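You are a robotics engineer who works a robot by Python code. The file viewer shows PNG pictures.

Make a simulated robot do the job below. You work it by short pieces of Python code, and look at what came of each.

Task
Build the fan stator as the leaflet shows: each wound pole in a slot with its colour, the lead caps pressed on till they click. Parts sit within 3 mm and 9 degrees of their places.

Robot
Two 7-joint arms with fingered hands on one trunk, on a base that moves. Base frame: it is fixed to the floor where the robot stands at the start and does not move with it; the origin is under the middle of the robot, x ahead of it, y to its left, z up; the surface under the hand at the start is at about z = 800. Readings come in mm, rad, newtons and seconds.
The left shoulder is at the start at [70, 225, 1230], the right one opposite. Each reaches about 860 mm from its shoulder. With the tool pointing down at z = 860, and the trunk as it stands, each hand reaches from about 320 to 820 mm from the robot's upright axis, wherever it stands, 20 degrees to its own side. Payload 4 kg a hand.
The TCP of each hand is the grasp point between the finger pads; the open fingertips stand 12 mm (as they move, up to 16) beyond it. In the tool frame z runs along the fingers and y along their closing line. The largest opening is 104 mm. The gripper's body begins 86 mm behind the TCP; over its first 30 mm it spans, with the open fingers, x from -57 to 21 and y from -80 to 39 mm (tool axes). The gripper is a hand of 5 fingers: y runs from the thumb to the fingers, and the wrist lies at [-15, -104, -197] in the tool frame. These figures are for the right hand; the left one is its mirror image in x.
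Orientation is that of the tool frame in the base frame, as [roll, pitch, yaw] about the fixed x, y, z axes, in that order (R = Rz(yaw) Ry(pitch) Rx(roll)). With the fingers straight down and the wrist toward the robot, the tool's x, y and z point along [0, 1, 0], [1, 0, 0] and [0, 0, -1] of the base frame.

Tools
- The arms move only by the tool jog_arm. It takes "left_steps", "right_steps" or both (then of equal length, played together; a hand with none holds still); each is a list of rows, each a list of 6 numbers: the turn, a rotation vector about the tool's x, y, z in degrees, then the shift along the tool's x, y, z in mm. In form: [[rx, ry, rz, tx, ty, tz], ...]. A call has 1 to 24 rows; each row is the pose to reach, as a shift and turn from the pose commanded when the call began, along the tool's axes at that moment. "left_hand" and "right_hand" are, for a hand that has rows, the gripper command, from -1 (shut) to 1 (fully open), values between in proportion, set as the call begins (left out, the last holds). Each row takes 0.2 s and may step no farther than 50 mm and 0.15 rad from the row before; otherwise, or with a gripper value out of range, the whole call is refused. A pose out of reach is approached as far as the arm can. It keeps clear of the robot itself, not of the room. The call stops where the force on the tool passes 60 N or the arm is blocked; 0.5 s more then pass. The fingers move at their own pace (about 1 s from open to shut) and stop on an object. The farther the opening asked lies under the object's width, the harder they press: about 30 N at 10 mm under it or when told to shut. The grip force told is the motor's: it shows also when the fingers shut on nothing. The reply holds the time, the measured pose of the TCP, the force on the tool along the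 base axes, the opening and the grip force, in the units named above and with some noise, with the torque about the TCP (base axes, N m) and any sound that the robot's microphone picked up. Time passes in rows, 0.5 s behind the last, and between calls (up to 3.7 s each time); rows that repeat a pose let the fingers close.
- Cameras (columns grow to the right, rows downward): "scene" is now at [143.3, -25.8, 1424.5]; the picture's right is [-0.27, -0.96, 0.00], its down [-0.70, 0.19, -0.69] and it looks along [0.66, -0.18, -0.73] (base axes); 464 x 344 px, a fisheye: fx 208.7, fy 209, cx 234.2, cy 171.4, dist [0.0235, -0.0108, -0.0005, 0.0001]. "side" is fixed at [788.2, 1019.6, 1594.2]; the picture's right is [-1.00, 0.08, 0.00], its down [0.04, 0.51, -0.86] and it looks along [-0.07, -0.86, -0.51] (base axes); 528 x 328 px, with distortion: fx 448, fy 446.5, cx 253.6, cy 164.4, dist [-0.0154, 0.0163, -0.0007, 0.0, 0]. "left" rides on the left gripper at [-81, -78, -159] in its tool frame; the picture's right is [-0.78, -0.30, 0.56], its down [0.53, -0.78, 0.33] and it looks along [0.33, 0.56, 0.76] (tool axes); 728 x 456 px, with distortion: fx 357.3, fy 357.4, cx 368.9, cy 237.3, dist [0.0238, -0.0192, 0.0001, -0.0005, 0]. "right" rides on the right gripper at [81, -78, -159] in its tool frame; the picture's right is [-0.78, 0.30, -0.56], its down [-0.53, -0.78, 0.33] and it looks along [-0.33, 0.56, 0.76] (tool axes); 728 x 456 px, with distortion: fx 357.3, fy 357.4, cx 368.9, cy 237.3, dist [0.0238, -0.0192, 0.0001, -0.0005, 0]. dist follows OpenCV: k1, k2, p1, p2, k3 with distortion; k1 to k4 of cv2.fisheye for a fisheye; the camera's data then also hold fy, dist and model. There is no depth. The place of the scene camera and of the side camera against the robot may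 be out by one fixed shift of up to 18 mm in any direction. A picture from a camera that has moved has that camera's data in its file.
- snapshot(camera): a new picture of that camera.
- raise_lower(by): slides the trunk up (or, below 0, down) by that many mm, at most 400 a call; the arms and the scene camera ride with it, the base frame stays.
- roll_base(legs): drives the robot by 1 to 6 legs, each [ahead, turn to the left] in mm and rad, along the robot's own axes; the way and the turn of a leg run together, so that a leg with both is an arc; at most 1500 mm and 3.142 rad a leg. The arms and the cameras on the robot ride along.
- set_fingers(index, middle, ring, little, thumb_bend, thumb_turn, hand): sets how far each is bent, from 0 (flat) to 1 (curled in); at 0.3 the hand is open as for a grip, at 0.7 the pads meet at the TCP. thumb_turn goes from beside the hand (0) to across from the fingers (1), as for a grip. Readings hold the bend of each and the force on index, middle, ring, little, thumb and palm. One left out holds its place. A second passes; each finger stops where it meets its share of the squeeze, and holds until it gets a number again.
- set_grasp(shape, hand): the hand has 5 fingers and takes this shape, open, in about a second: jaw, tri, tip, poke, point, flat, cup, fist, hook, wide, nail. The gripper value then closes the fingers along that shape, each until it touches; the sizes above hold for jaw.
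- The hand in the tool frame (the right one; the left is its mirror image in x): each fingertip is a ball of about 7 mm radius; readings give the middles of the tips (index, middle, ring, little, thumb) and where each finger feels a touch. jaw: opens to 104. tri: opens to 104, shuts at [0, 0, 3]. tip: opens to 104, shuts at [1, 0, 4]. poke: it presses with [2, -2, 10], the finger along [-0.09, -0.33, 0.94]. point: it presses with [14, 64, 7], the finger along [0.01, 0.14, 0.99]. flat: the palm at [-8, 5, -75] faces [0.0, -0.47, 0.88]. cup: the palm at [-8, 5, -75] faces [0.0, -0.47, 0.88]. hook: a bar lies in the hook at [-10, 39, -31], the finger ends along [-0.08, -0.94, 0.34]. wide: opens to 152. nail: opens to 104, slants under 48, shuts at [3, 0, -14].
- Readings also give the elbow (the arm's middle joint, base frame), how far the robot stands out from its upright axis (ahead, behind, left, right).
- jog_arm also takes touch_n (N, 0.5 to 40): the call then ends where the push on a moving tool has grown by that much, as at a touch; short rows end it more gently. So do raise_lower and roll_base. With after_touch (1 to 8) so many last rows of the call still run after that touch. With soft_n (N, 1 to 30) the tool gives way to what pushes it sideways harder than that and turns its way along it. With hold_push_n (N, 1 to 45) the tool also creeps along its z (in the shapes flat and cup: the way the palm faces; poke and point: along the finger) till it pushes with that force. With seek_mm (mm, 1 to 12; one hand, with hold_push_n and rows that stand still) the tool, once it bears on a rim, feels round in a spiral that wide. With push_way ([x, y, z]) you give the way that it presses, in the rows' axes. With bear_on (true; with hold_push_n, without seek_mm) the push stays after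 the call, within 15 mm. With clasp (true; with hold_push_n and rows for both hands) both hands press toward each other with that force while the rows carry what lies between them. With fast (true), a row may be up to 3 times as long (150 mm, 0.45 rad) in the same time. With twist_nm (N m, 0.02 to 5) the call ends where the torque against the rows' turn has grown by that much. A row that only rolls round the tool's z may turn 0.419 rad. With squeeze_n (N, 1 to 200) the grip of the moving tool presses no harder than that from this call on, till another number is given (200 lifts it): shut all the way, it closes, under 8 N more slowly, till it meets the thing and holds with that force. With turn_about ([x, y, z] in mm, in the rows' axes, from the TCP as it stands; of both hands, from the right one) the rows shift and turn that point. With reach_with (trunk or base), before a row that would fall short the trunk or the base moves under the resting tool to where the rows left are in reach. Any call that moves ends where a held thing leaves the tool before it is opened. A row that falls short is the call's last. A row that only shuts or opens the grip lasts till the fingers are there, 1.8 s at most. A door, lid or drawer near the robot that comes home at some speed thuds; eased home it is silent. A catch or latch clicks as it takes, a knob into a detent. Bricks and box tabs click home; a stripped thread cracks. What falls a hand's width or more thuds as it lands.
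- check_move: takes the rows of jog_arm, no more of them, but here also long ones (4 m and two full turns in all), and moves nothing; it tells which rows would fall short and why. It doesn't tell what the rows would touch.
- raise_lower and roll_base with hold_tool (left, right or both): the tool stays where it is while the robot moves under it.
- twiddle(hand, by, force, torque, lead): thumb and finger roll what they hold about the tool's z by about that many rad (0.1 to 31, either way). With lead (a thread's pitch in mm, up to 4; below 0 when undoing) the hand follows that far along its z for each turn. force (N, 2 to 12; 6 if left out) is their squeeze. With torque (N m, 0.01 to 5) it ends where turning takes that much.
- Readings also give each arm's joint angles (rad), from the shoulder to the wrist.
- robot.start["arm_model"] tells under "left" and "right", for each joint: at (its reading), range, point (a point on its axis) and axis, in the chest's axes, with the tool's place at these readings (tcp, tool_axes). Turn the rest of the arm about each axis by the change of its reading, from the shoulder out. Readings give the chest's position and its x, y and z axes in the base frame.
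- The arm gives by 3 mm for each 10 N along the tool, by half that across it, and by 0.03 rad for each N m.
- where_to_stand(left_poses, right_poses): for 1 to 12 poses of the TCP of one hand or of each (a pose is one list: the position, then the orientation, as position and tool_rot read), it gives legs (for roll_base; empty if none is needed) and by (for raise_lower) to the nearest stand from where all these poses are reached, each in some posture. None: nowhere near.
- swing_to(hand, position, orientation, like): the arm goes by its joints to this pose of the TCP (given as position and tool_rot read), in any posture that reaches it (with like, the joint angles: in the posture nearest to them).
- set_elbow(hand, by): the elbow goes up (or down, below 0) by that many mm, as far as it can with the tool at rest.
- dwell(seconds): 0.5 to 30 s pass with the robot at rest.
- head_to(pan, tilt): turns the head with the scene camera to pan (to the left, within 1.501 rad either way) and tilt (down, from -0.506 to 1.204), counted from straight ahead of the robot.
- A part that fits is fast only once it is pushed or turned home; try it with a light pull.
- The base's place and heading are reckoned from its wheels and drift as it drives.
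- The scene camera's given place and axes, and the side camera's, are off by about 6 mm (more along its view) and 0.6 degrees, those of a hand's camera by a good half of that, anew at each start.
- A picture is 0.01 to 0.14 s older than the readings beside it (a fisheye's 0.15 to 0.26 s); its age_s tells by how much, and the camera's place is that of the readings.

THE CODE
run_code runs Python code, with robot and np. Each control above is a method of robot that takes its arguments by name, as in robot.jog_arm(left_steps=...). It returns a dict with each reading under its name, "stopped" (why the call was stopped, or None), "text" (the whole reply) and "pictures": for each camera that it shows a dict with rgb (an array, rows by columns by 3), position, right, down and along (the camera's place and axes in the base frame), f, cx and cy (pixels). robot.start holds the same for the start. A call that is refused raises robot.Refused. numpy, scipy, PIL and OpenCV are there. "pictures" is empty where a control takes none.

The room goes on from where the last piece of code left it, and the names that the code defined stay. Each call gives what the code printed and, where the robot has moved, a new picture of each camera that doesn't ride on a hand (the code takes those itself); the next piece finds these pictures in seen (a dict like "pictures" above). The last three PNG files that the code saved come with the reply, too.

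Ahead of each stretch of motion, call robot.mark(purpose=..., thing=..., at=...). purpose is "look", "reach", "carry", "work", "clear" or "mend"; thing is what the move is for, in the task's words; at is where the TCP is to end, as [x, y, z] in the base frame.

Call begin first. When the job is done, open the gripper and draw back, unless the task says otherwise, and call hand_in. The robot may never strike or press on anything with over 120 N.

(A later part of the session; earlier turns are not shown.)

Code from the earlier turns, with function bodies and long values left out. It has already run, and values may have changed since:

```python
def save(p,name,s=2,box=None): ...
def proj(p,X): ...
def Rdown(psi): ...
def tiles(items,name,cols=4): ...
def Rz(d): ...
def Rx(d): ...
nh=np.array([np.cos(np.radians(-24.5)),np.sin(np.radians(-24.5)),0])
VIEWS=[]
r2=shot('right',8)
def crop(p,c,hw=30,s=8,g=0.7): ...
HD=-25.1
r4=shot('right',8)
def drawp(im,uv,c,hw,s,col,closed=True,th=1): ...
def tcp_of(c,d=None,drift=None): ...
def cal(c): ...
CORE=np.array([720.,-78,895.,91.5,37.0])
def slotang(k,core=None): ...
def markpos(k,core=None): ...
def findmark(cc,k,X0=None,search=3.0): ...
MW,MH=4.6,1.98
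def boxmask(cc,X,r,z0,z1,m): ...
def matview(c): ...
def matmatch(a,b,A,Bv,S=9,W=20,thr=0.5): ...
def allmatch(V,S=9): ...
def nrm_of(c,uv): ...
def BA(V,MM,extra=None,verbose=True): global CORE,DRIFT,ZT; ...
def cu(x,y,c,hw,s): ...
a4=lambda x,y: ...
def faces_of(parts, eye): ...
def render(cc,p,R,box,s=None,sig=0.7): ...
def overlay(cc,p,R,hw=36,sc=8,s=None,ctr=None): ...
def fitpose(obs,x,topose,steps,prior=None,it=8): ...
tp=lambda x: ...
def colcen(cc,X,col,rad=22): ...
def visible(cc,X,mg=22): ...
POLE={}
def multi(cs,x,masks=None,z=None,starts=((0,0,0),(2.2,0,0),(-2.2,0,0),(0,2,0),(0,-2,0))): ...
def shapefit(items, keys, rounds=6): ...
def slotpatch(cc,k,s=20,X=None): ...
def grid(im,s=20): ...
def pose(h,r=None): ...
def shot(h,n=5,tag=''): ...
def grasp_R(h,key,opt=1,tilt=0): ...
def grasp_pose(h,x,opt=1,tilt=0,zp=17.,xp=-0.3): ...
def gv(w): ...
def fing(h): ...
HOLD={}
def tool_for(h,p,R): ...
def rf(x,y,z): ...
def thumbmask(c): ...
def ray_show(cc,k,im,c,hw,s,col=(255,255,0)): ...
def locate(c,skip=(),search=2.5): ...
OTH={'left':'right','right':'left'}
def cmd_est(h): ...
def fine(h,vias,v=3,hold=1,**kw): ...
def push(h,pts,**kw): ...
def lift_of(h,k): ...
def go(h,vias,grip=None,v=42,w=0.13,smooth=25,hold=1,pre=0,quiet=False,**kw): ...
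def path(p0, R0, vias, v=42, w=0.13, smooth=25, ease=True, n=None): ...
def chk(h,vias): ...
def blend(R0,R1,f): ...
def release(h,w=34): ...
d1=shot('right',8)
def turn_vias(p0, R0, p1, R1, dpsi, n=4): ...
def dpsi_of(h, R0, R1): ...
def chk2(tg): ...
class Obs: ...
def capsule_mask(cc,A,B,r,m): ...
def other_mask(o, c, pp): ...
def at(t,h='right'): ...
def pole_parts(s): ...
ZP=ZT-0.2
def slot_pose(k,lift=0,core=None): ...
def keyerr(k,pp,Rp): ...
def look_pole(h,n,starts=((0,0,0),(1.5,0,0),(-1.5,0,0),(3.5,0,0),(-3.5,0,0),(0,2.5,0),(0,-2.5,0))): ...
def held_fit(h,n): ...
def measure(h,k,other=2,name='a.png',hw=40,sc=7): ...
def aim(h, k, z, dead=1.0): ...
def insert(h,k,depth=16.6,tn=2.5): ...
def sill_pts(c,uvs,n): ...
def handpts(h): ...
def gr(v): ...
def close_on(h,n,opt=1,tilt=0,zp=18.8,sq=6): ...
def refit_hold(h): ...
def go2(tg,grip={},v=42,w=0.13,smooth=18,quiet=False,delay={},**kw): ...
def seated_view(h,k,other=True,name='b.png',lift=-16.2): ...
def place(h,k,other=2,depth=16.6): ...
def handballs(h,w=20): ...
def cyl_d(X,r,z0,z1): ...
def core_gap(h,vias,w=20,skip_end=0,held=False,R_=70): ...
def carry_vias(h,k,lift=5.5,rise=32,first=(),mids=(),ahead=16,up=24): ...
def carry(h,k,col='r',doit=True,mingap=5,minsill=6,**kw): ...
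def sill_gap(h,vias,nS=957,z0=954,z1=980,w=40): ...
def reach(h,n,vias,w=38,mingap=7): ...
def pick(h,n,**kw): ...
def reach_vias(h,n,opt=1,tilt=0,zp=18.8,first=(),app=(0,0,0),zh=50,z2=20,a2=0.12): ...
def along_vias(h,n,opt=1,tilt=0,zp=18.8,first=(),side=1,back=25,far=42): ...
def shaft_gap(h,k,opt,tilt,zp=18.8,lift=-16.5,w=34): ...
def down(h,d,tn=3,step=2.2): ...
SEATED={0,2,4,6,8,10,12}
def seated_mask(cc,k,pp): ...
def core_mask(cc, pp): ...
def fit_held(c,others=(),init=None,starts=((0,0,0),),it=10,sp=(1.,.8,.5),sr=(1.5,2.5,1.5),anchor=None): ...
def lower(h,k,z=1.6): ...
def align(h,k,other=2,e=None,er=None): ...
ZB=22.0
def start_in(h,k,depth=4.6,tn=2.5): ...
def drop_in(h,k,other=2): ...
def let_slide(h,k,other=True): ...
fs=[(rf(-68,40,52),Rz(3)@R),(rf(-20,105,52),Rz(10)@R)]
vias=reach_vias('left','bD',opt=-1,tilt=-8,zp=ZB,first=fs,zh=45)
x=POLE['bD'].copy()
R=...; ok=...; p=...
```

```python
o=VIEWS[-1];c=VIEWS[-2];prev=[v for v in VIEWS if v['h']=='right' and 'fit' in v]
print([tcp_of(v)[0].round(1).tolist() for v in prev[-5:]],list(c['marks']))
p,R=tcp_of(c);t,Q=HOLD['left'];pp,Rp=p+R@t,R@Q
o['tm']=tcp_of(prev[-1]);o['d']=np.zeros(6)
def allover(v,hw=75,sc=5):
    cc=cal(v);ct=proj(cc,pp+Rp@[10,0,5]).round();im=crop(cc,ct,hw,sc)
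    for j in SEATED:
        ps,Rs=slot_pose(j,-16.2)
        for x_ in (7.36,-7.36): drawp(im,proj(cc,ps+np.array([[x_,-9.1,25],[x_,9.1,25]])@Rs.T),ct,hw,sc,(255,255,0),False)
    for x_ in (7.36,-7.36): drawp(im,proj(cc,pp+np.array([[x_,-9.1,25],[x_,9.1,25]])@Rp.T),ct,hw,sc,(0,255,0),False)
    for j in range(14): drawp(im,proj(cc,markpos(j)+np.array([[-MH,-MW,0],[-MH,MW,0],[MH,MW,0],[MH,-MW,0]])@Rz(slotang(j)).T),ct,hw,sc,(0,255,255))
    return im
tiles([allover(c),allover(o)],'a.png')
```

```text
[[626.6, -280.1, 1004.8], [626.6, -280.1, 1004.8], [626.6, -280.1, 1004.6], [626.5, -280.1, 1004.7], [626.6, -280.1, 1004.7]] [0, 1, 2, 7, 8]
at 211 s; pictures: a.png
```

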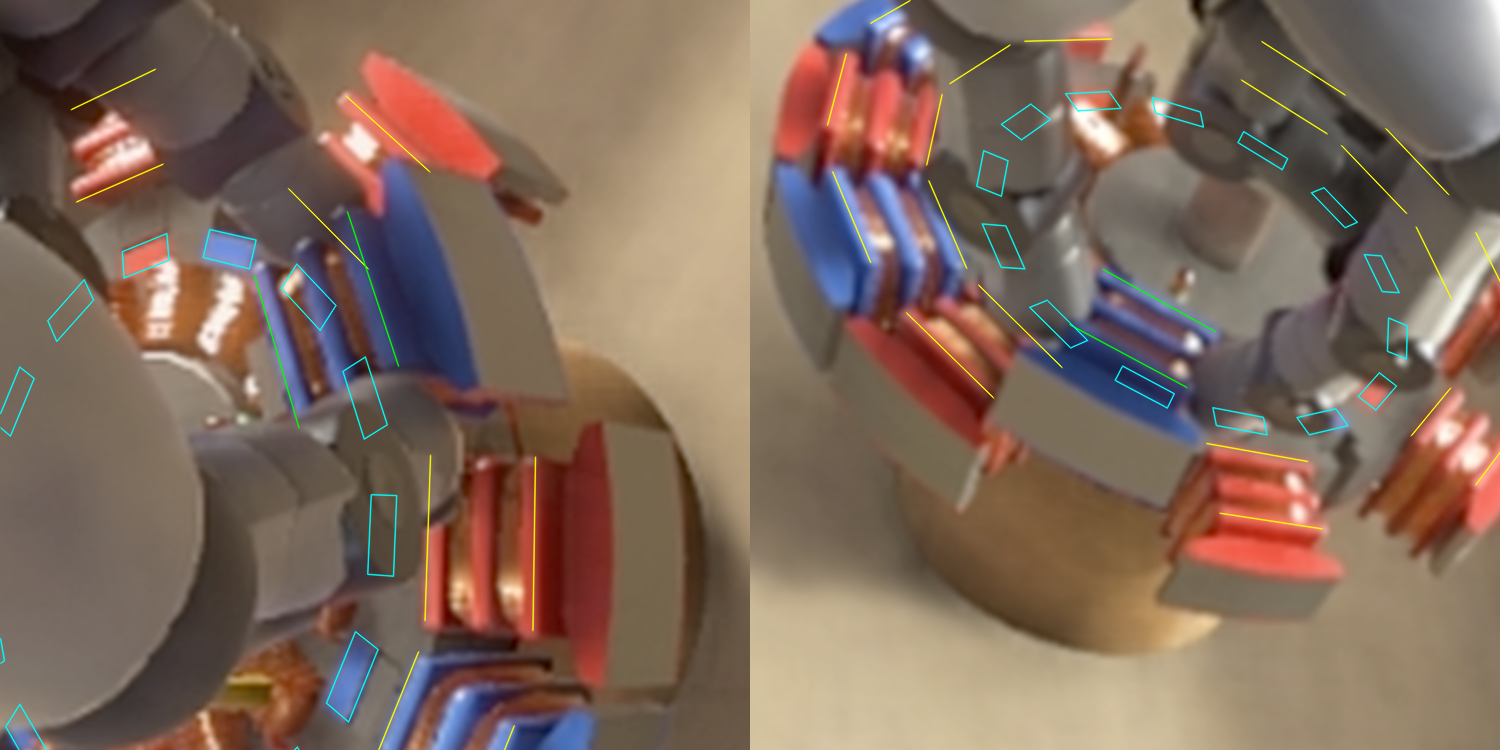

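```python
def locate_parked(o):
    locate(o)
    if 'fit' in o and o['fit'][0]>=6: return True
    good=[v for v in VIEWS if v['h']==o['h'] and v is not o and v.get('fit',(0,))[0]>=6 and not v.get('reused')]
    if good and np.linalg.norm(tcp_of(good[-1])[0]-o['tm'][0])<3:
        o['tm']=tcp_of(good[-1]);o['d']=np.zeros(6);o['fit']=('kept',0);o['fit']=(6,-1);o['reused']=True;return True
    return 'fit' in o and o['fit'][0]>=4
def measure(h,k,other=2,name='a.png',hw=40,sc=7):
    c=shot(h);locate(c);oth=[]
    if other:
        o=shot(OTH[h])
        if locate_parked(o): oth=[o]
    (pp,Rp),x,cs=fit_held(c);e,er=keyerr(k,pp,Rp);print(' 1 view: key err',e,'rot',er,'in hand',x,'cost %.2f'%cs,c.get('fit'))
    p,R=tcp_of(c);HOLD[h]=(R.T@(pp-p),R.T@Rp)
    if oth and other==2:
        (pp,Rp),x,cs=fit_held(c,oth);e,er=keyerr(k,pp,Rp);print(' 2 views: key err',e,'rot',er,oth[0]['fit']);HOLD[h]=(R.T@(pp-p),R.T@Rp)
    it=[]
    for v in [c]+oth:
        cc=cal(v);ctr=pp+Rp@[3,0,10];im=overlay(cc,pp,Rp,hw,sc,ctr=ctr);ct=proj(cc,ctr).round()
        for kk in (k-1,k,k+1):ray_show(cc,kk,im,ct,hw,sc)
        it.append(im)
    tiles(it,name,2);return e,er
def lower(h,k,z=1.6):
    e=lift_of(h,k);z0=e[2];zs=[max(z0-1,z),(z0-1+z)/2,z,z,z] if z0>z+2.2 else [z,z,z];out=Rz(slotang(k))@[.25,0,0]
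    if z0>8.5: zs=([z0] if abs(e[1])>2 else [])+[z0-1,z0-3.5,(z0+z)/2-2,z+.5,z,z]
    return push(h,[(aim(h,k,a)[0]+out,aim(h,k,a)[1]) for a in zs])
ok=drop_in('left',5);print(ok)
if ok: let_slide('left',5)
```

```text
few marks [0]
 1 view: key err [-2.88  3.45 10.86] rot [-1.25  1.33 -1.17] in hand [-0.95  0.77  0.81 -1.04  1.64 -0.8 ] cost 0.48 (5, 0.14)
 2 views: key err [-2.7   3.38 10.69] rot [-1.13  1.16 -1.04] (6, -1)
left t 212.2 p [ 680.65 -114.21  917.8 ] psi -48.9 z [ 0.11  0.07 -0.99] F [-0.6, -0.2, -1.1] T [0.01, -0.02, 0.04] w 11.8 g 5.6 stop None
few marks []
 1 view: key err [-0.79  0.06  1.25] rot [-0.7   1.1   1.13] in hand [-1.14  0.59  0.66 -0.47  1.39  0.94] cost 0.47 (4, 0.18)
 2 views: key err [-0.69 -0.02  1.16] rot [-0.9   0.89  1.21] (6, -1)
left t 213.8 p [ 680.24 -114.84  910.87] psi -49.3 z [ 0.11  0.06 -0.99] F [0.3, 0.4, 1.4] T [0.02, 0.01, 0.03] w 11.8 g 5.9 stop None
key now [-0.49 -1.45 -5.45]
 tips [-0.8, 12.8, 5.5] [-1.3, -15.9, 3.3] ff [6.8, 0.0, 0.1, 0.0, 9.3, 0.0] ['left_touch: [[-0.8, 8.8, 5.3], -, -, -, [-1.4, -11.5, 5.2]]'] q [1.84, 0.271, -1.963, 2.098, 0.918, -1.215, 1.578]
few marks []
 1 view: key err [-0.09 -0.16 -3.59] rot [-0.18 -0.99  1.18] in hand [-1.14  0.69  0.64  0.04 -0.67  1.42] cost 0.46 (6, 0.26)
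 2 views: key err [-0.08 -0.17 -3.46] rot [-0.22 -1.16  1.16] (6, -1)
True
left t 216.3 p [ 680.27 -113.32  931.25] psi -49.3 z [ 0.11  0.07 -0.99] F [0.1, -0.3, -0.3] T [0.0, 0.0, 0.01] w 34.0 g 0.0 stop None
at 216 s; pictures: scene, side, a.png, b.png, c.png
```

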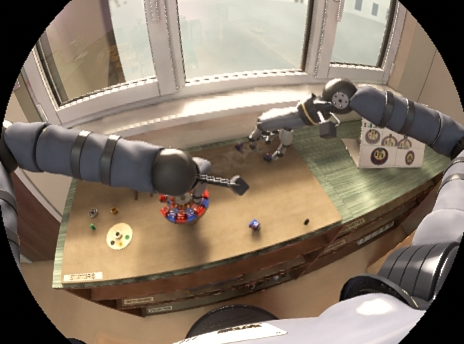

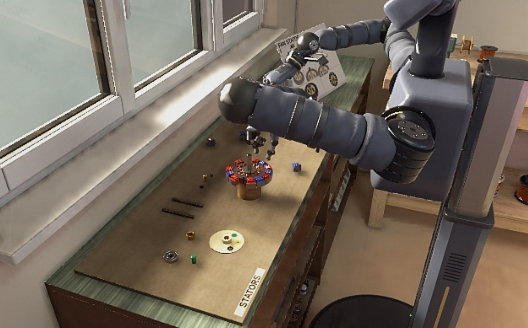

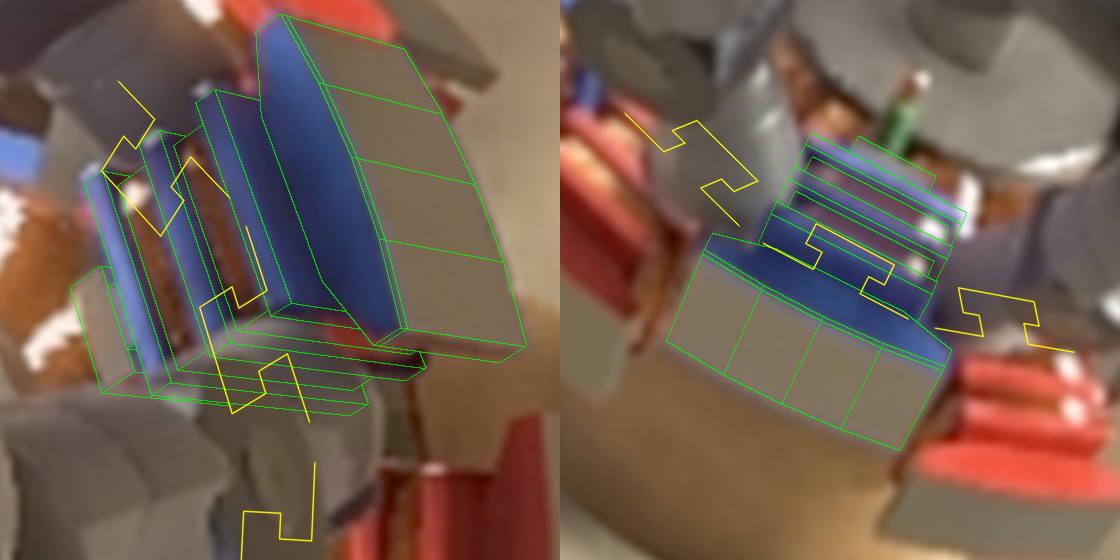

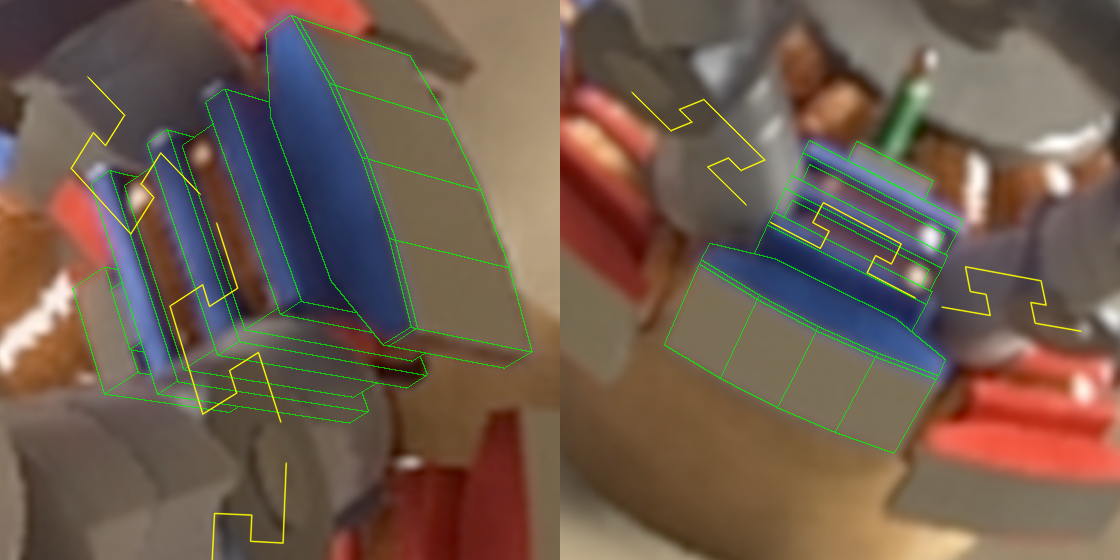

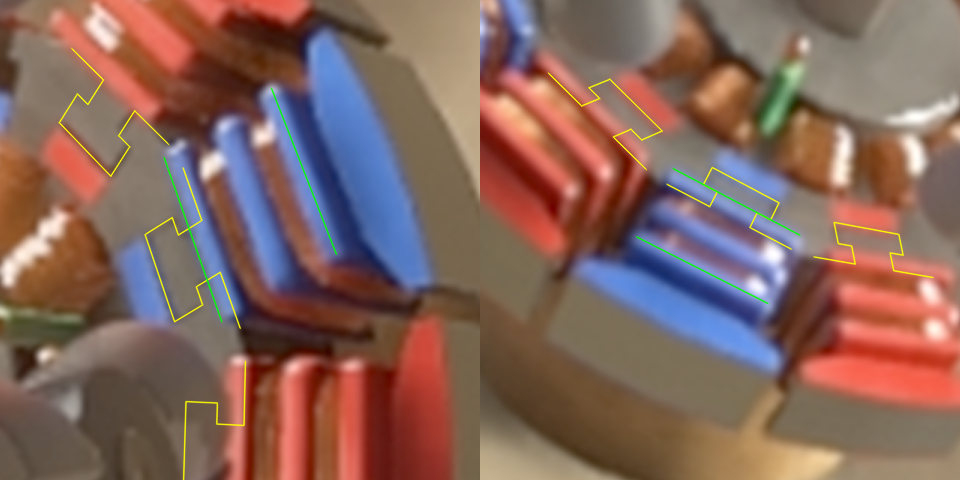

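```python
o=[v for v in VIEWS if v['h']=='right' and v.get('fit',(0,))[0]>=8][-1]
for n,vs in [('bA',[o]),('bB',[r4,r2]),('bC',[r4,d1])]:
    x,cs=multi([cal(v) for v in vs],POLE[n],z=ZP);print(n,x,x-POLE[n],cs);POLE[n]=x
PARKL=(rf(0,225,110),Rdown(HD-55)@Rx(-9));p,R=pose('left')
vl=[(p+Rz(HD)@[-22,-18,25],R),(rf(-62,-20,82),R),(rf(-45,90,100),blend(R,PARKL[1],.5)),PARKL]
vr=reach_vias('right','bA',zp=ZB,zh=50)
t=chk2({'right':vr,'left':vl});g=core_gap('left',vl,32),core_gap('right',vr,40);print(t,min(g[0]),min(g[1]))
if t.startswith('every') and min(g[0]+g[1])>6:
    robot.mark(purpose='reach',thing='blue pole',at=vr[-1][0].round().tolist());x=POLE['bA'].copy()
    go2({'right':vr,'left':vl},{'right':gv(38)},delay={'right':3});look_pole('right','bA')
    if np.abs(POLE['bA'][:2]-x[:2]).max()<5: ok=pick('right','bA',zp=ZB);print(ok)
```

```text
bA [ 561.14 -198.95  812.62 -178.65] [0.94 0.41 0.   0.25] 0.5073901308462875
bB [ 724.3  -431.37  812.62  -80.22] [-0.29 -1.14  0.   -0.78] 0.25362662199543995
bC [ 842.41 -390.27  812.62   39.98] [ 0.39 -1.53  0.    0.47] 0.4165581833792899
every row is in reach 21 79
right t 220.0 p [ 561.55 -199.79  838.54] psi 91.4 z [ 0. -0. -1.] F [0.3, -0.4, 1.0] T [-0.01, 0.0, -0.04] w 37.0 g 0.0 stop None
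left t 220.0 p [ 819.47  124.45 1004.4 ] psi -80.0 z [ 0.03 -0.16 -0.99] F [-0.1, -0.7, -0.2] T [-0.01, -0.01, -0.01] w 33.9 g 0.1 stop None
bA seen [ 561.34 -199.75  812.62 -178.19] shift [ 0.21 -0.81  0.    0.46] cost 0.59 in tool [ 0.27  0.08 25.93]
right t 221.9 p [ 561.46 -200.08  838.43] psi 91.3 z [ 0. -0. -1.] F [-0.1, 0.7, 0.2] T [0.02, -0.02, -0.01] w 13.0 g 5.7 stop None
 tips [0.9, 11.9, 4.2] [-0.1, -17.7, 3.5] ff [6.3, 0.1, 0.0, 0.0, 6.5, 0.0] ['right_touch: [[0.4, 6.8, 4.0], -, -, -, [0.5, -12.0, 2.7]]'] q [1.578, 0.937, -1.957, 1.965, 2.086, -0.939, -1.306]
held at [-0.39 -1.3  25.82] shift [ 0.57 -1.69  0.    0.78] cost 0.53
6dof [ 0.23  0.21  0.13  1.39 -2.26  0.04] 0.49
True
at 222 s; pictures: scene, side, a.png, b.png, c.png
```

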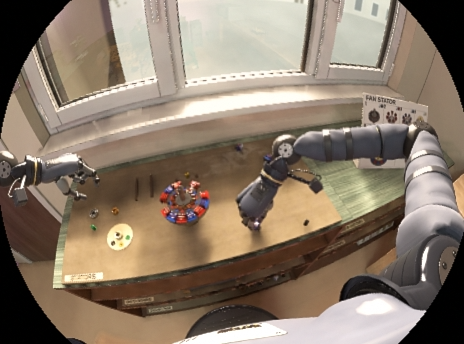

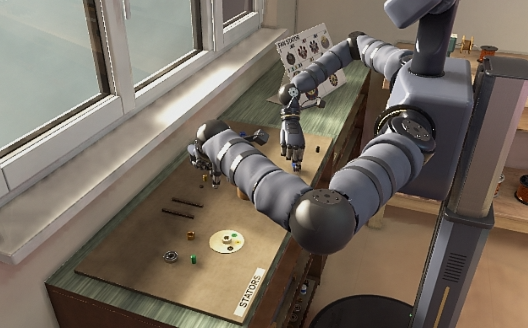

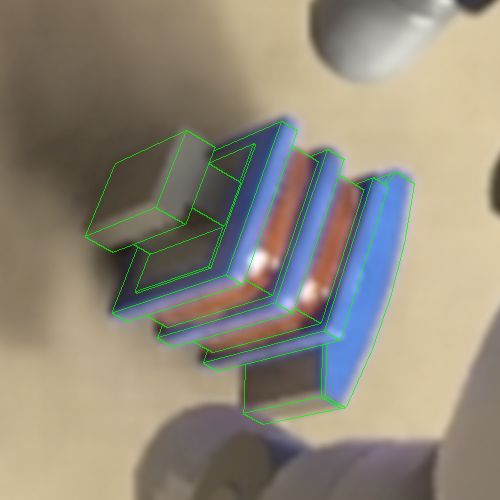

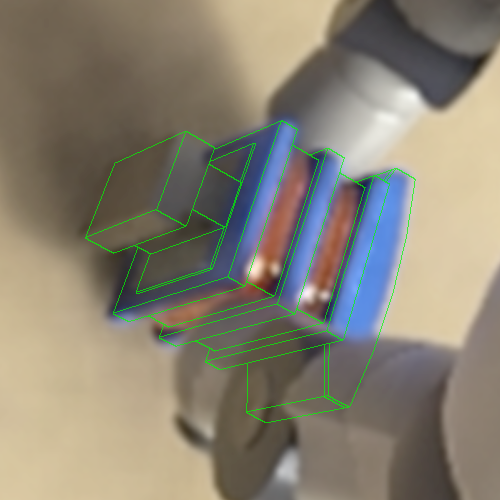

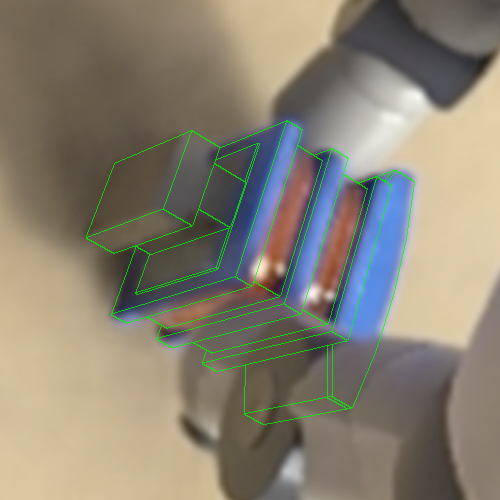

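```python
p,R=pose('right')
if carry('right',9,col='b',lift=10.5,up=22,mids=[rf(-10,-135,35),rf(60,-80,55)]):
    ok=drop_in('right',9);print(ok)
    if ok: let_slide('right',9)
```

```text
gaps 23 153
right t 225.1 p [ 766.27 -110.68  926.83] psi 51.3 z [ 0.04 -0.01 -1.  ] F [0.2, -0.1, -0.8] T [0.0, 0.0, 0.0] w 13.6 g 6.1 stop None
 tips [0.9, 11.9, 4.2] [1.0, -16.9, 3.0] ff [6.5, 0.1, 0.0, 0.0, 6.5, 0.0] ['right_touch: [[0.4, 7.5, 4.6], -, -, -, [1.4, -11.7, 3.1]]'] q [1.869, 0.426, -2.053, 1.663, 2.018, -0.552, -0.353]
 1 view: key err [ 0.4  -2.14 11.85] rot [-1.89 -0.03 -1.3 ] in hand [ 0.72  0.16  0.65 -2.02  0.11 -1.5 ] cost 0.42 (10, 0.22)
 2 views: key err [ 0.37 -2.13 11.76] rot [-1.66  0.2  -1.4 ] (10, 0.13)
right t 226.6 p [ 764.77 -113.38  915.82] psi 51.8 z [ 0.04 -0.01 -1.  ] F [-0.6, 0.2, -0.2] T [-0.01, 0.03, 0.0] w 13.6 g 6.2 stop None
 1 view: key err [-0.74  0.14 -0.27] rot [-1.92  2.06 -0.29] in hand [ 0.66 -0.13  0.32 -2.47  2.23 -0.96] cost 0.46 (9, 0.16)
 2 views: key err [-0.66  0.25 -0.17] rot [-1.95  2.3  -0.33] (10, 0.13)
right t 227.3 p [ 765.98 -112.24  918.56] psi 52.3 z [ 0.01 -0.02 -1.  ] F [0.0, 0.3, 0.0] T [-0.03, 0.0, 0.0] w 13.6 g 5.9 stop None
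 1 view: key err [-0.28 -0.21  2.3 ] rot [-0.21  1.12 -0.35] in hand [ 0.65 -0.19  0.18 -1.82  2.35 -1.55] cost 0.50 (9, 0.2)
 2 views: key err [-0.02 -0.02  2.69] rot [-0.16  0.74 -0.31] (10, 0.12)
right t 229.8 p [ 766.06 -112.73  911.9 ] psi 52.3 z [ 0.01 -0.02 -1.  ] F [-0.4, -0.4, 0.5] T [0.01, -0.03, 0.03] w 12.1 g 5.7 stop stopped in row 8 (right hand): the force on the tool changed by as much as was asked; the commanded pose now lies on the row's line, as far along as the tool got
key now [-0.98  0.78 -4.16]
 tips [0.9, 11.9, 4.2] [0.2, -17.3, 2.7] ff [7.9, 0.1, 0.1, 0.1, 6.5, 0.0] ['right_touch: [[1.1, 8.8, 6.0], -, -, -, [0.0, -12.4, 3.2]]'] q [1.824, 0.415, -2.035, 1.625, 2.026, -0.588, -0.394]
 1 view: key err [-0.54  0.04 -3.52] rot [-0.96 -0.2   1.19] in hand [ 0.47  0.06  0.5  -2.54  1.15  0.07] cost 0.48 (9, 0.21)
 2 views: key err [-0.37  0.19 -3.19] rot [-0.93 -0.42  1.17] (10, 0.17)
True
right t 232.1 p [ 765.75 -112.45  932.57] psi 52.2 z [ 0.01 -0.02 -1.  ] F [0.5, 0.8, -0.7] T [0.01, -0.02, -0.01] w 28.8 g 0.0 stop None
at 232 s; pictures: scene, side, a.png, b.png, c.png
```

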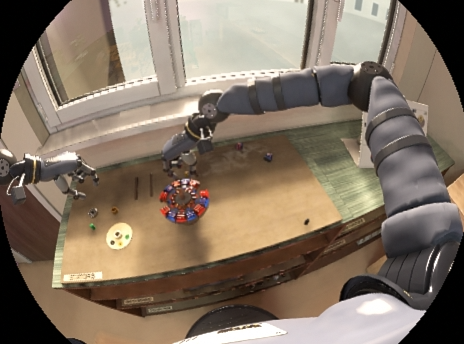

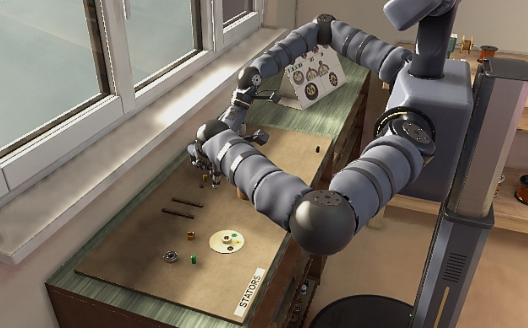

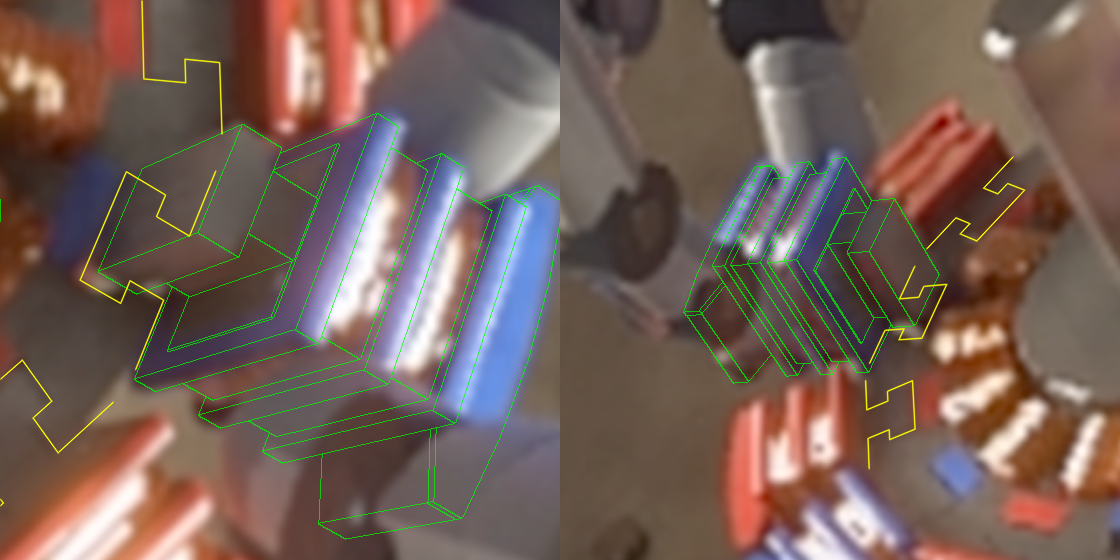

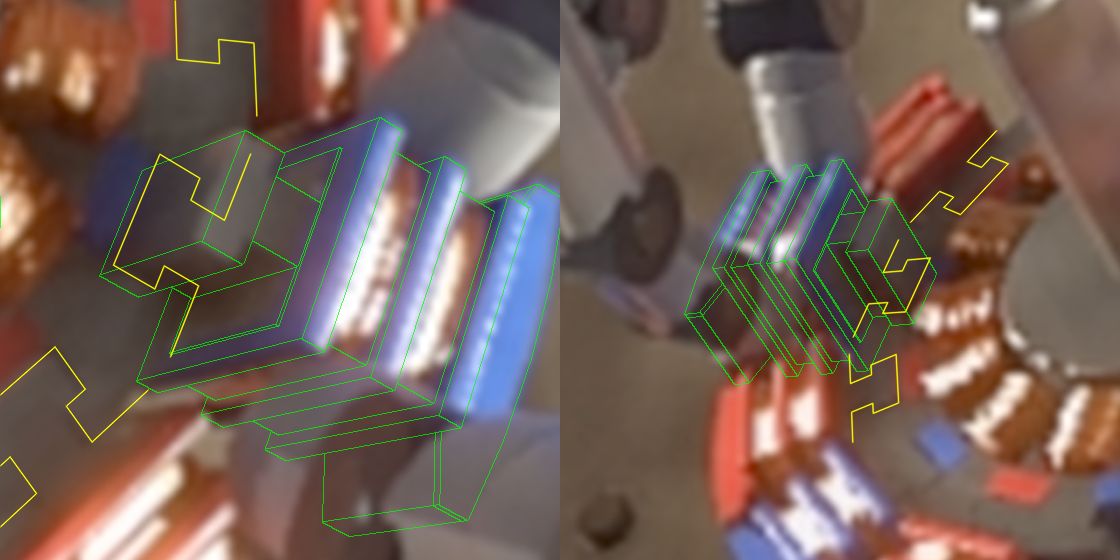

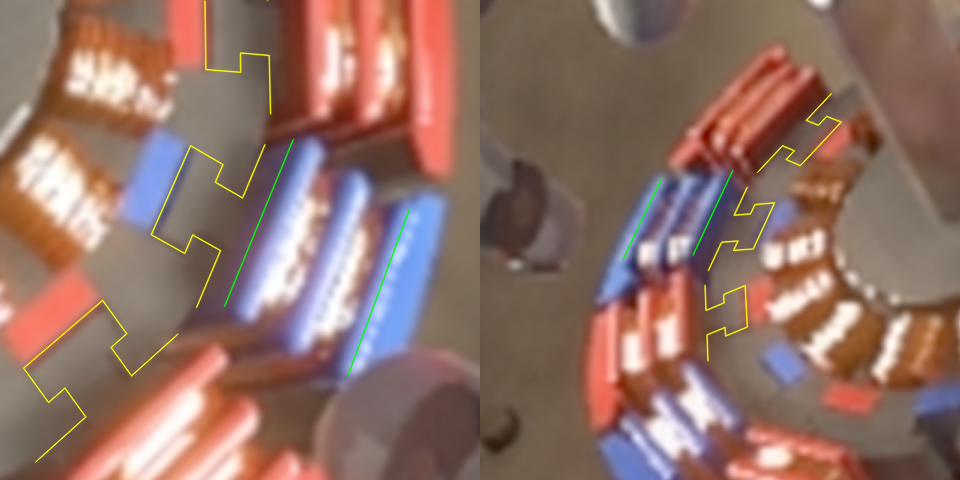

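```python
p,R=pose('right');fs=[(p+Rz(HD)@[25,-25,10],R)]
vias=reach_vias('right','bB',opt=-1,tilt=-8,zp=ZB,first=fs,zh=48);x=POLE['bB'].copy()
if reach('right','bB',vias,w=40) and np.abs(POLE['bB'][:2]-x[:2]).max()<5:
    ok=pick('right','bB',opt=-1,tilt=-8,zp=ZB-.3);print(ok);p,R=pose('right')
    if ok and carry('right',13,col='b',lift=10.5,up=26,mids=[rf(100,-180,50),rf(65,-30,92),rf(35,60,85)]):
        ok=drop_in('right',13);print(ok)
        if ok: let_slide('right',13)
```

```text
gaps 31 81
right t 235.2 p [ 722.64 -430.76  837.58] psi 9.7 z [ 0.02 -0.14 -0.99] F [-0.2, 0.1, 0.0] T [-0.03, 0.0, -0.03] w 38.3 g 0.1 stop None
bB seen [ 724.54 -431.73  812.62  -80.17] shift [ 0.23 -0.37  0.    0.05] cost 0.43 in tool [ 2.21  1.79 24.89]
right t 236.1 p [ 725.22 -431.04  837.3 ] psi 9.7 z [ 0.02 -0.14 -0.99] F [-0.6, 0.0, 0.1] T [0.02, -0.01, -0.03] w 27.9 g 0.1 stop None
right t 237.6 p [ 725.72 -430.9   837.15] psi 9.7 z [ 0.02 -0.14 -0.99] F [-0.2, 0.8, -0.2] T [-0.01, 0.01, -0.02] w 13.5 g 5.8 stop None
 tips [1.3, 13.8, 4.2] [0.8, -16.4, 3.2] ff [6.1, 0.0, 0.0, 0.0, 6.1, 0.0] ['right_touch: [[1.9, 8.9, 3.8], -, -, -, [0.1, -10.9, 2.8]]'] q [1.721, 0.894, -2.157, 1.513, 1.52, -0.466, 0.042]
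held at [ 3.25 -0.06 24.32] shift [1.08 0.65 0.   2.35] cost 0.35
6dof [-0.03 -0.05  0.12 -1.13 -1.66 -0.8 ] 0.33
True
gaps 26 80
right t 241.9 p [745.79 -29.09 927.77] psi -26.3 z [-0.04 -0.1  -0.99] F [0.8, 0.3, -0.1] T [0.02, 0.01, -0.03] w 13.4 g 6.2 stop None
 tips [-0.2, 13.0, 3.6] [0.8, -16.4, 3.2] ff [5.9, 0.0, 0.1, 0.0, 6.0, 0.0] ['right_touch: [[0.1, 9.7, 4.3], -, -, -, [0.3, -10.4, 3.5]]'] q [1.813, -0.002, -1.859, 1.782, 1.129, -1.497, 1.833]
 1 view: key err [-2.65  0.02 12.88] rot [-0.31  0.91 -1.03] in hand [-0.95 -0.6   0.61 -0.11  0.96 -1.06] cost 0.47 (6, 0.22)
 2 views: key err [-2.62  0.12 12.96] rot [-0.15  0.75 -0.93] (6, 0.11)
right t 243.2 p [744.19 -30.86 915.36] psi -26.3 z [-0.04 -0.1  -0.99] F [-0.8, -0.1, -1.1] T [-0.03, 0.01, 0.02] w 13.4 g 6.0 stop None
 1 view: key err [-0.65  0.52  0.4 ] rot [ 0.35  0.65 -0.67] in hand [-0.91 -0.49  0.6   0.55  0.77 -0.74] cost 0.46 (5, 0.23)
 2 views: key err [-0.71  0.55  0.58] rot [ 0.54  0.57 -0.58] (6, -1)
right t 245.0 p [744.07 -31.03 911.96] psi -25.8 z [-0.04 -0.1  -0.99] F [0.5, -0.8, 0.9] T [0.03, 0.03, 0.0] w 13.3 g 6.1 stop stopped in row 6 (right hand): the force on the tool changed by as much as was asked; the commanded pose now lies on the row's line, as far along as the tool got
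key now [ 0.52  0.18 -2.56]
 tips [0.1, 14.2, 4.6] [0.8, -16.4, 3.2] ff [6.3, 0.0, 0.0, 0.0, 7.5, 0.1] ['right_touch: [[-0.1, 9.0, 4.2], -, -, -, [0.7, -12.0, 4.6]]'] q [1.785, -0.002, -1.881, 1.785, 1.094, -1.484, 1.843]
 1 view: key err [-0.21  0.19 -2.97] rot [-0.03  0.24  0.27] in hand [-0.77 -0.36  0.53  0.25  0.38 -0.3 ] cost 0.45 (5, 0.24)
 2 views: key err [-0.26  0.24 -2.91] rot [-0.1   0.31  0.28] (6, -1)
True
right t 247.5 p [741.77 -30.03 931.11] psi -25.8 z [-0.04 -0.1  -0.99] F [-0.5, -0.2, -0.4] T [0.04, 0.01, 0.04] w 31.0 g 0.0 stop None
at 248 s; pictures: scene, side, a.png, b.png, c.png
```

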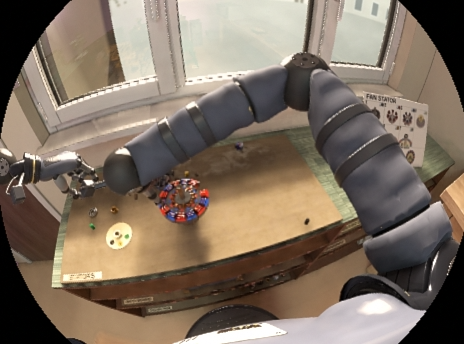

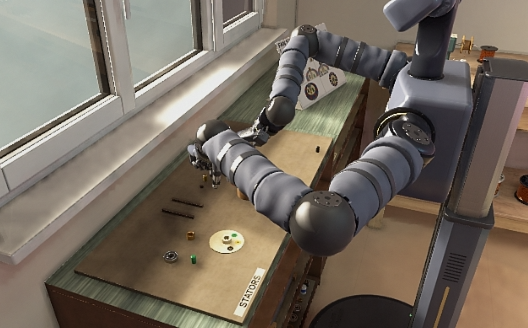

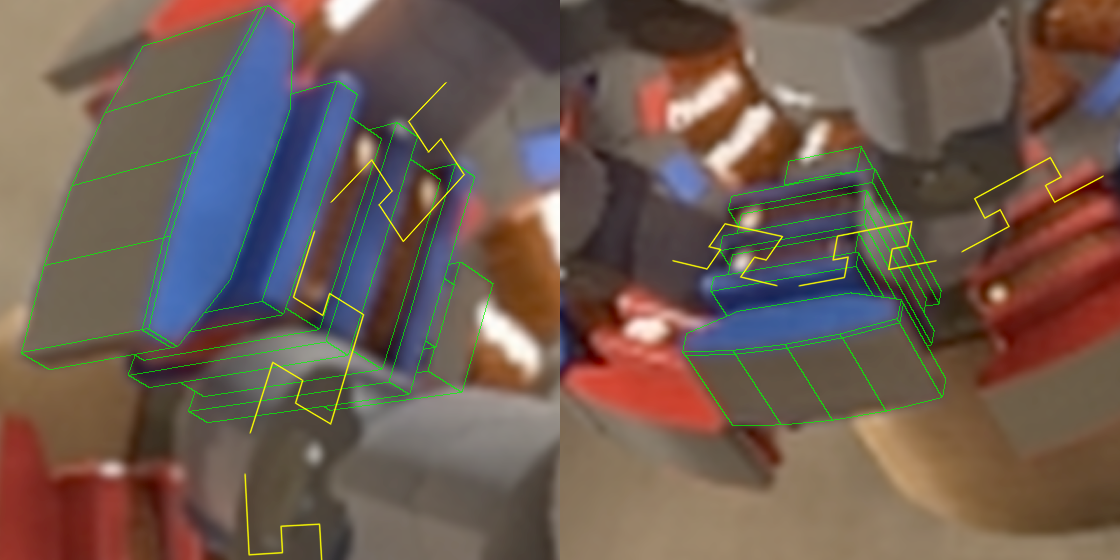

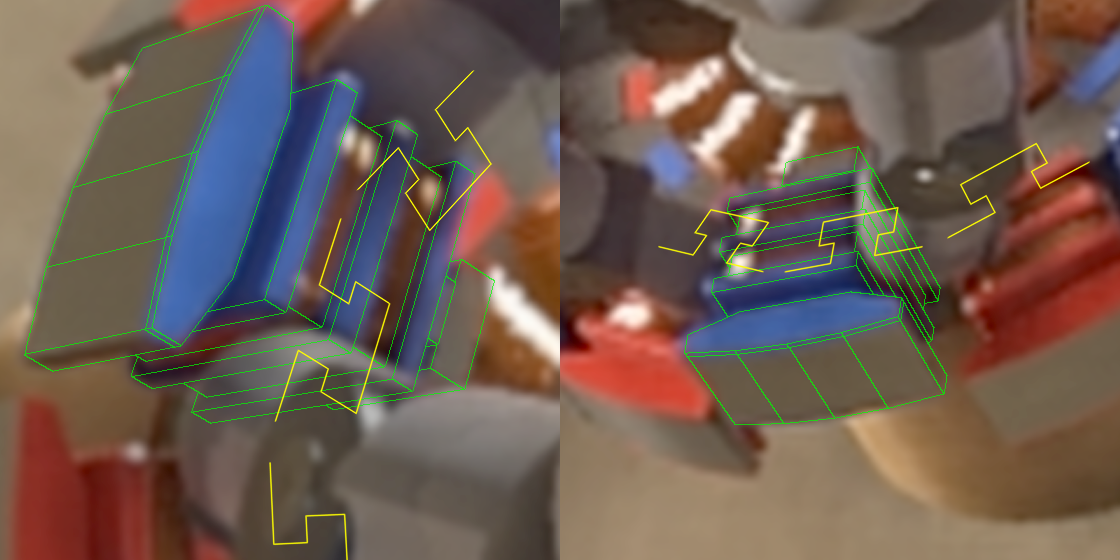

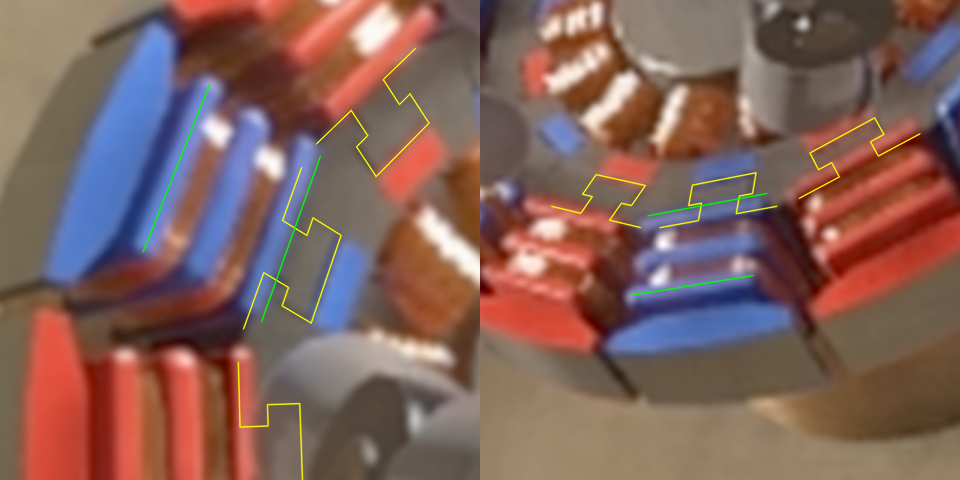

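```python
p,R=pose('right');fs=[(rf(12,68,62),R),(rf(50,35,85),R),(rf(95,-50,78),Rz(-8)@R),(rf(150,-140,15),Rdown(HD-20))]
for tl,ap,zh,z2,a2 in [(0,50,30,19,.14),(-10,50,30,19,.14),(-18,50,30,19,.14),(-18,45,34,20,.12),(-25,45,34,20,.12)]:
    vias=reach_vias('right','bC',tilt=tl,zp=ZB,first=fs,app=-ap*nh,zh=zh,z2=z2,a2=a2);print(tl,ap,zh,sill_gap('right',vias),min(core_gap('right',vias,38)[2:]))
vias=along_vias('right','bC',tilt=-10,zp=ZB,first=fs,back=35,far=40);print('along',sill_gap('right',vias))
```

```text
0 50 30 13 29
-10 50 30 17 29
-18 50 30 22 29
-18 45 34 21 29
-25 45 34 26 29
along 9
at 248 s; pictures: none, as the robot has not moved
```

```python
vias=reach_vias('right','bC',tilt=-10,zp=ZB,first=fs,app=-50*nh,zh=30,z2=19,a2=.14);x=POLE['bC'].copy()
if reach('right','bC',vias,w=40) and np.abs(POLE['bC'][:2]-x[:2]).max()<5:
    ok=pick('right','bC',tilt=-10,zp=ZB-.2);print(ok);p,R=pose('right')
    if ok and carry('right',7,col='b',lift=10.5,up=22,first=[(p+[0,0,7]-3*nh,R,8),(p+[0,0,28]-40*nh,R,20)],mids=[rf(110,-160,20)]):
        ok=drop_in('right',7);print(ok)
        if ok: let_slide('right',7)
```

```text
gaps 29 17
right t 251.1 p [ 841.83 -392.48  837.54] psi -50.1 z [ 0.13  0.11 -0.98] F [0.3, 0.1, 0.1] T [-0.01, 0.02, 0.03] w 40.1 g 0.2 stop None
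bC seen [ 841.93 -390.56  812.62   39.88] shift [-0.47 -0.3   0.   -0.09] cost 0.38 in tool [-3.06 -1.39 24.77]
right t 253.0 p [ 842.1  -392.28  837.14] psi -50.2 z [ 0.14  0.11 -0.98] F [0.3, 1.0, -0.1] T [-0.02, -0.02, -0.03] w 14.0 g 5.6 stop None
 tips [1.2, 14.0, 4.0] [0.3, -16.6, 3.6] ff [6.3, 0.1, 0.0, 0.0, 6.4, 0.1] ['right_touch: [[0.8, 8.2, 4.1], -, -, -, [0.6, -11.5, 3.2]]'] q [1.557, 0.538, -1.923, 1.246, 1.009, -0.892, 1.531]
held at [-3.73 -1.26 24.24] shift [-0.2  -0.38  0.    0.64] cost 0.37
6dof [ 0.09  0.29  0.1   0.95 -2.02 -0.49] 0.35
True
gaps 19 22
right t 256.4 p [ 723.1  -135.04  925.85] psi 0.7 z [ 0.02  0.14 -0.99] F [0.3, -0.9, 0.1] T [-0.02, -0.01, 0.04] w 14.4 g 5.8 stop None
 tips [1.2, 14.0, 4.0] [0.9, -16.8, 3.1] ff [6.5, 0.0, 0.1, 0.0, 6.5, 0.0] ['right_touch: [[1.5, 7.9, 4.1], -, -, -, [0.6, -11.2, 2.7]]'] q [1.778, 0.62, -1.894, 2.037, 1.045, -0.874, 1.258]
 1 view: key err [ 0.86 -0.04 12.44] rot [ 0.24 -0.58  0.55] in hand [ 0.43 -0.67  0.17  0.3  -0.39  0.55] cost 0.55 (14, 0.22)
 2 views: key err [ 0.95  0.1  12.73] rot [ 0.31 -0.51  0.6 ] (9, 0.1)
right t 257.7 p [ 723.31 -135.65  915.55] psi 0.7 z [ 0.02  0.14 -0.99] F [-0.1, -0.3, -0.7] T [-0.02, 0.01, 0.0] w 14.4 g 6.1 stop None
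 1 view: key err [-0.31 -0.14  1.2 ] rot [-0.38 -0.19  0.95] in hand [ 0.51 -0.54  0.34 -0.31 -0.06  0.96] cost 0.56 (12, 0.2)
 2 views: key err [-0.22  0.03  1.45] rot [-0.23 -0.17  0.91] (9, 0.11)
right t 259.4 p [ 722.69 -136.12  911.8 ] psi 0.3 z [ 0.02  0.14 -0.99] F [-0.6, 0.2, -1.0] T [-0.05, 0.02, 0.01] w 13.4 g 5.9 stop stopped in row 6 (right hand): the force on the tool changed by as much as was asked; the commanded pose now lies on the row's line, as far along as the tool got
key now [-1.1   0.51 -2.79]
 tips [1.2, 14.0, 4.0] [1.8, -17.3, 3.1] ff [6.0, 0.1, 0.0, 0.0, 6.6, 0.0] ['right_touch: [[0.6, 8.1, 4.5], -, -, -, [2.2, -10.6, 3.1]]'] q [1.742, 0.618, -1.901, 2.032, 0.997, -0.871, 1.281]
 1 view: key err [-0.21 -0.63 -2.59] rot [-0.44  0.1  -1.68] in hand [ 0.98 -0.53  0.04 -0.44  0.21 -1.18] cost 0.62 (12, 0.23)
 2 views: key err [-0.03 -0.37 -2.14] rot [-0.35  0.03 -1.62] (9, 0.1)
True
right t 261.9 p [ 722.5  -134.87  932.79] psi 0.2 z [ 0.02  0.14 -0.99] F [0.0, 0.4, 0.7] T [0.01, 0.0, 0.02] w 31.5 g 0.1 stop None
at 262 s; pictures: scene, side, a.png, b.png, c.png
```

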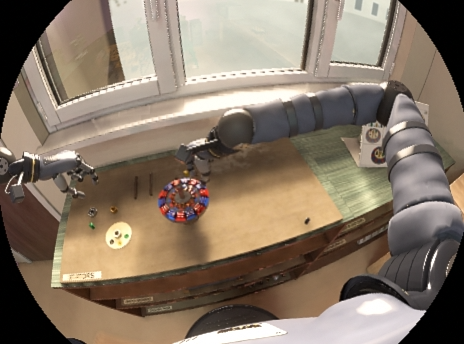

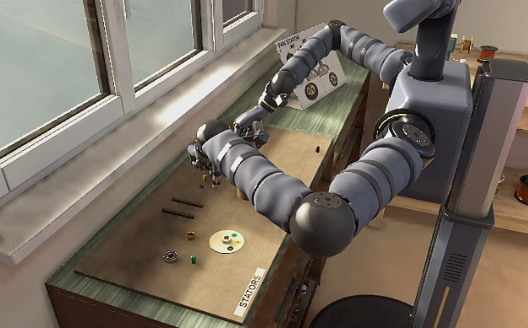

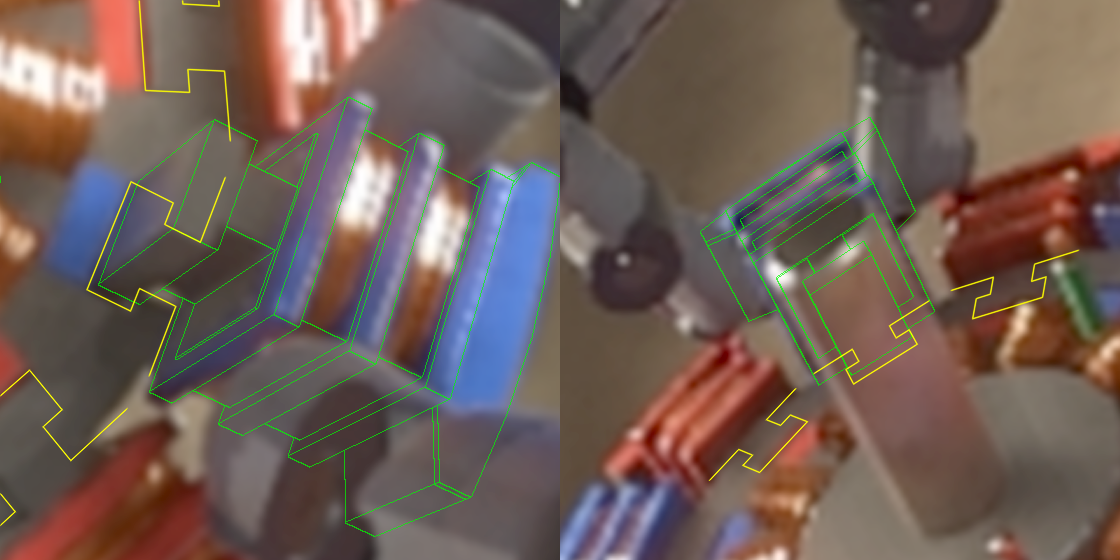

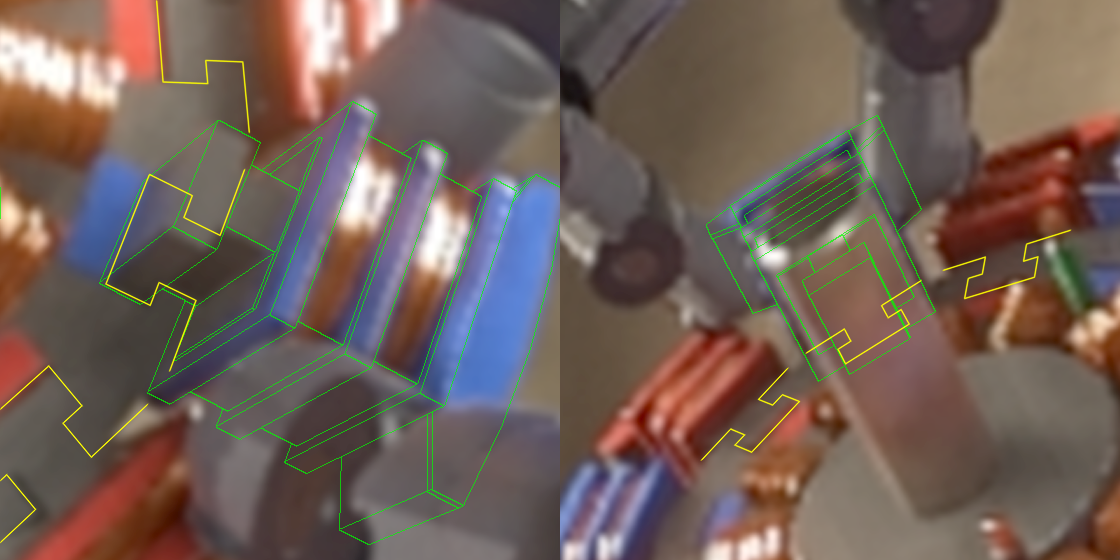

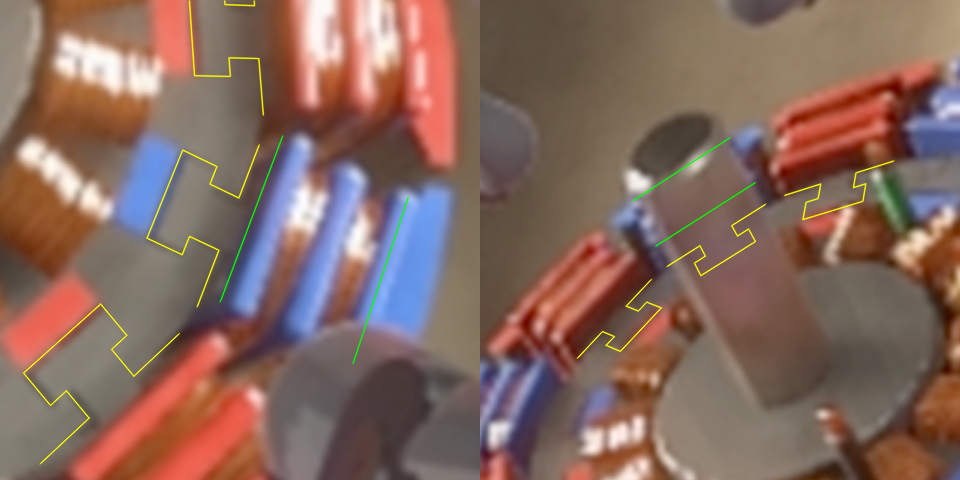

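```python
eR=shot('right',10);locate(eR);eL=shot('left',10);locate(eL)
def stator_over(v,hw=130,sc=4):
    cc=cal(v);ct=proj(cc,CORE[:3]+[0,0,10]).round();im=crop(cc,ct,hw,sc,.8)
    for j in range(14):
        ps,Rs=slot_pose(j,-16.2)
        for x_ in (6.3,-6.3): drawp(im,proj(cc,ps+np.array([[x_,-9.1,25],[x_,9.1,25]])@Rs.T),ct,hw,sc,(0,255,0),False)
    return im
tiles([stator_over(eR,135,3.3),stator_over(eL,89,5)],'a.png');save(eL,'b.png')
```

```text
at 262 s; pictures: a.png, b.png
```

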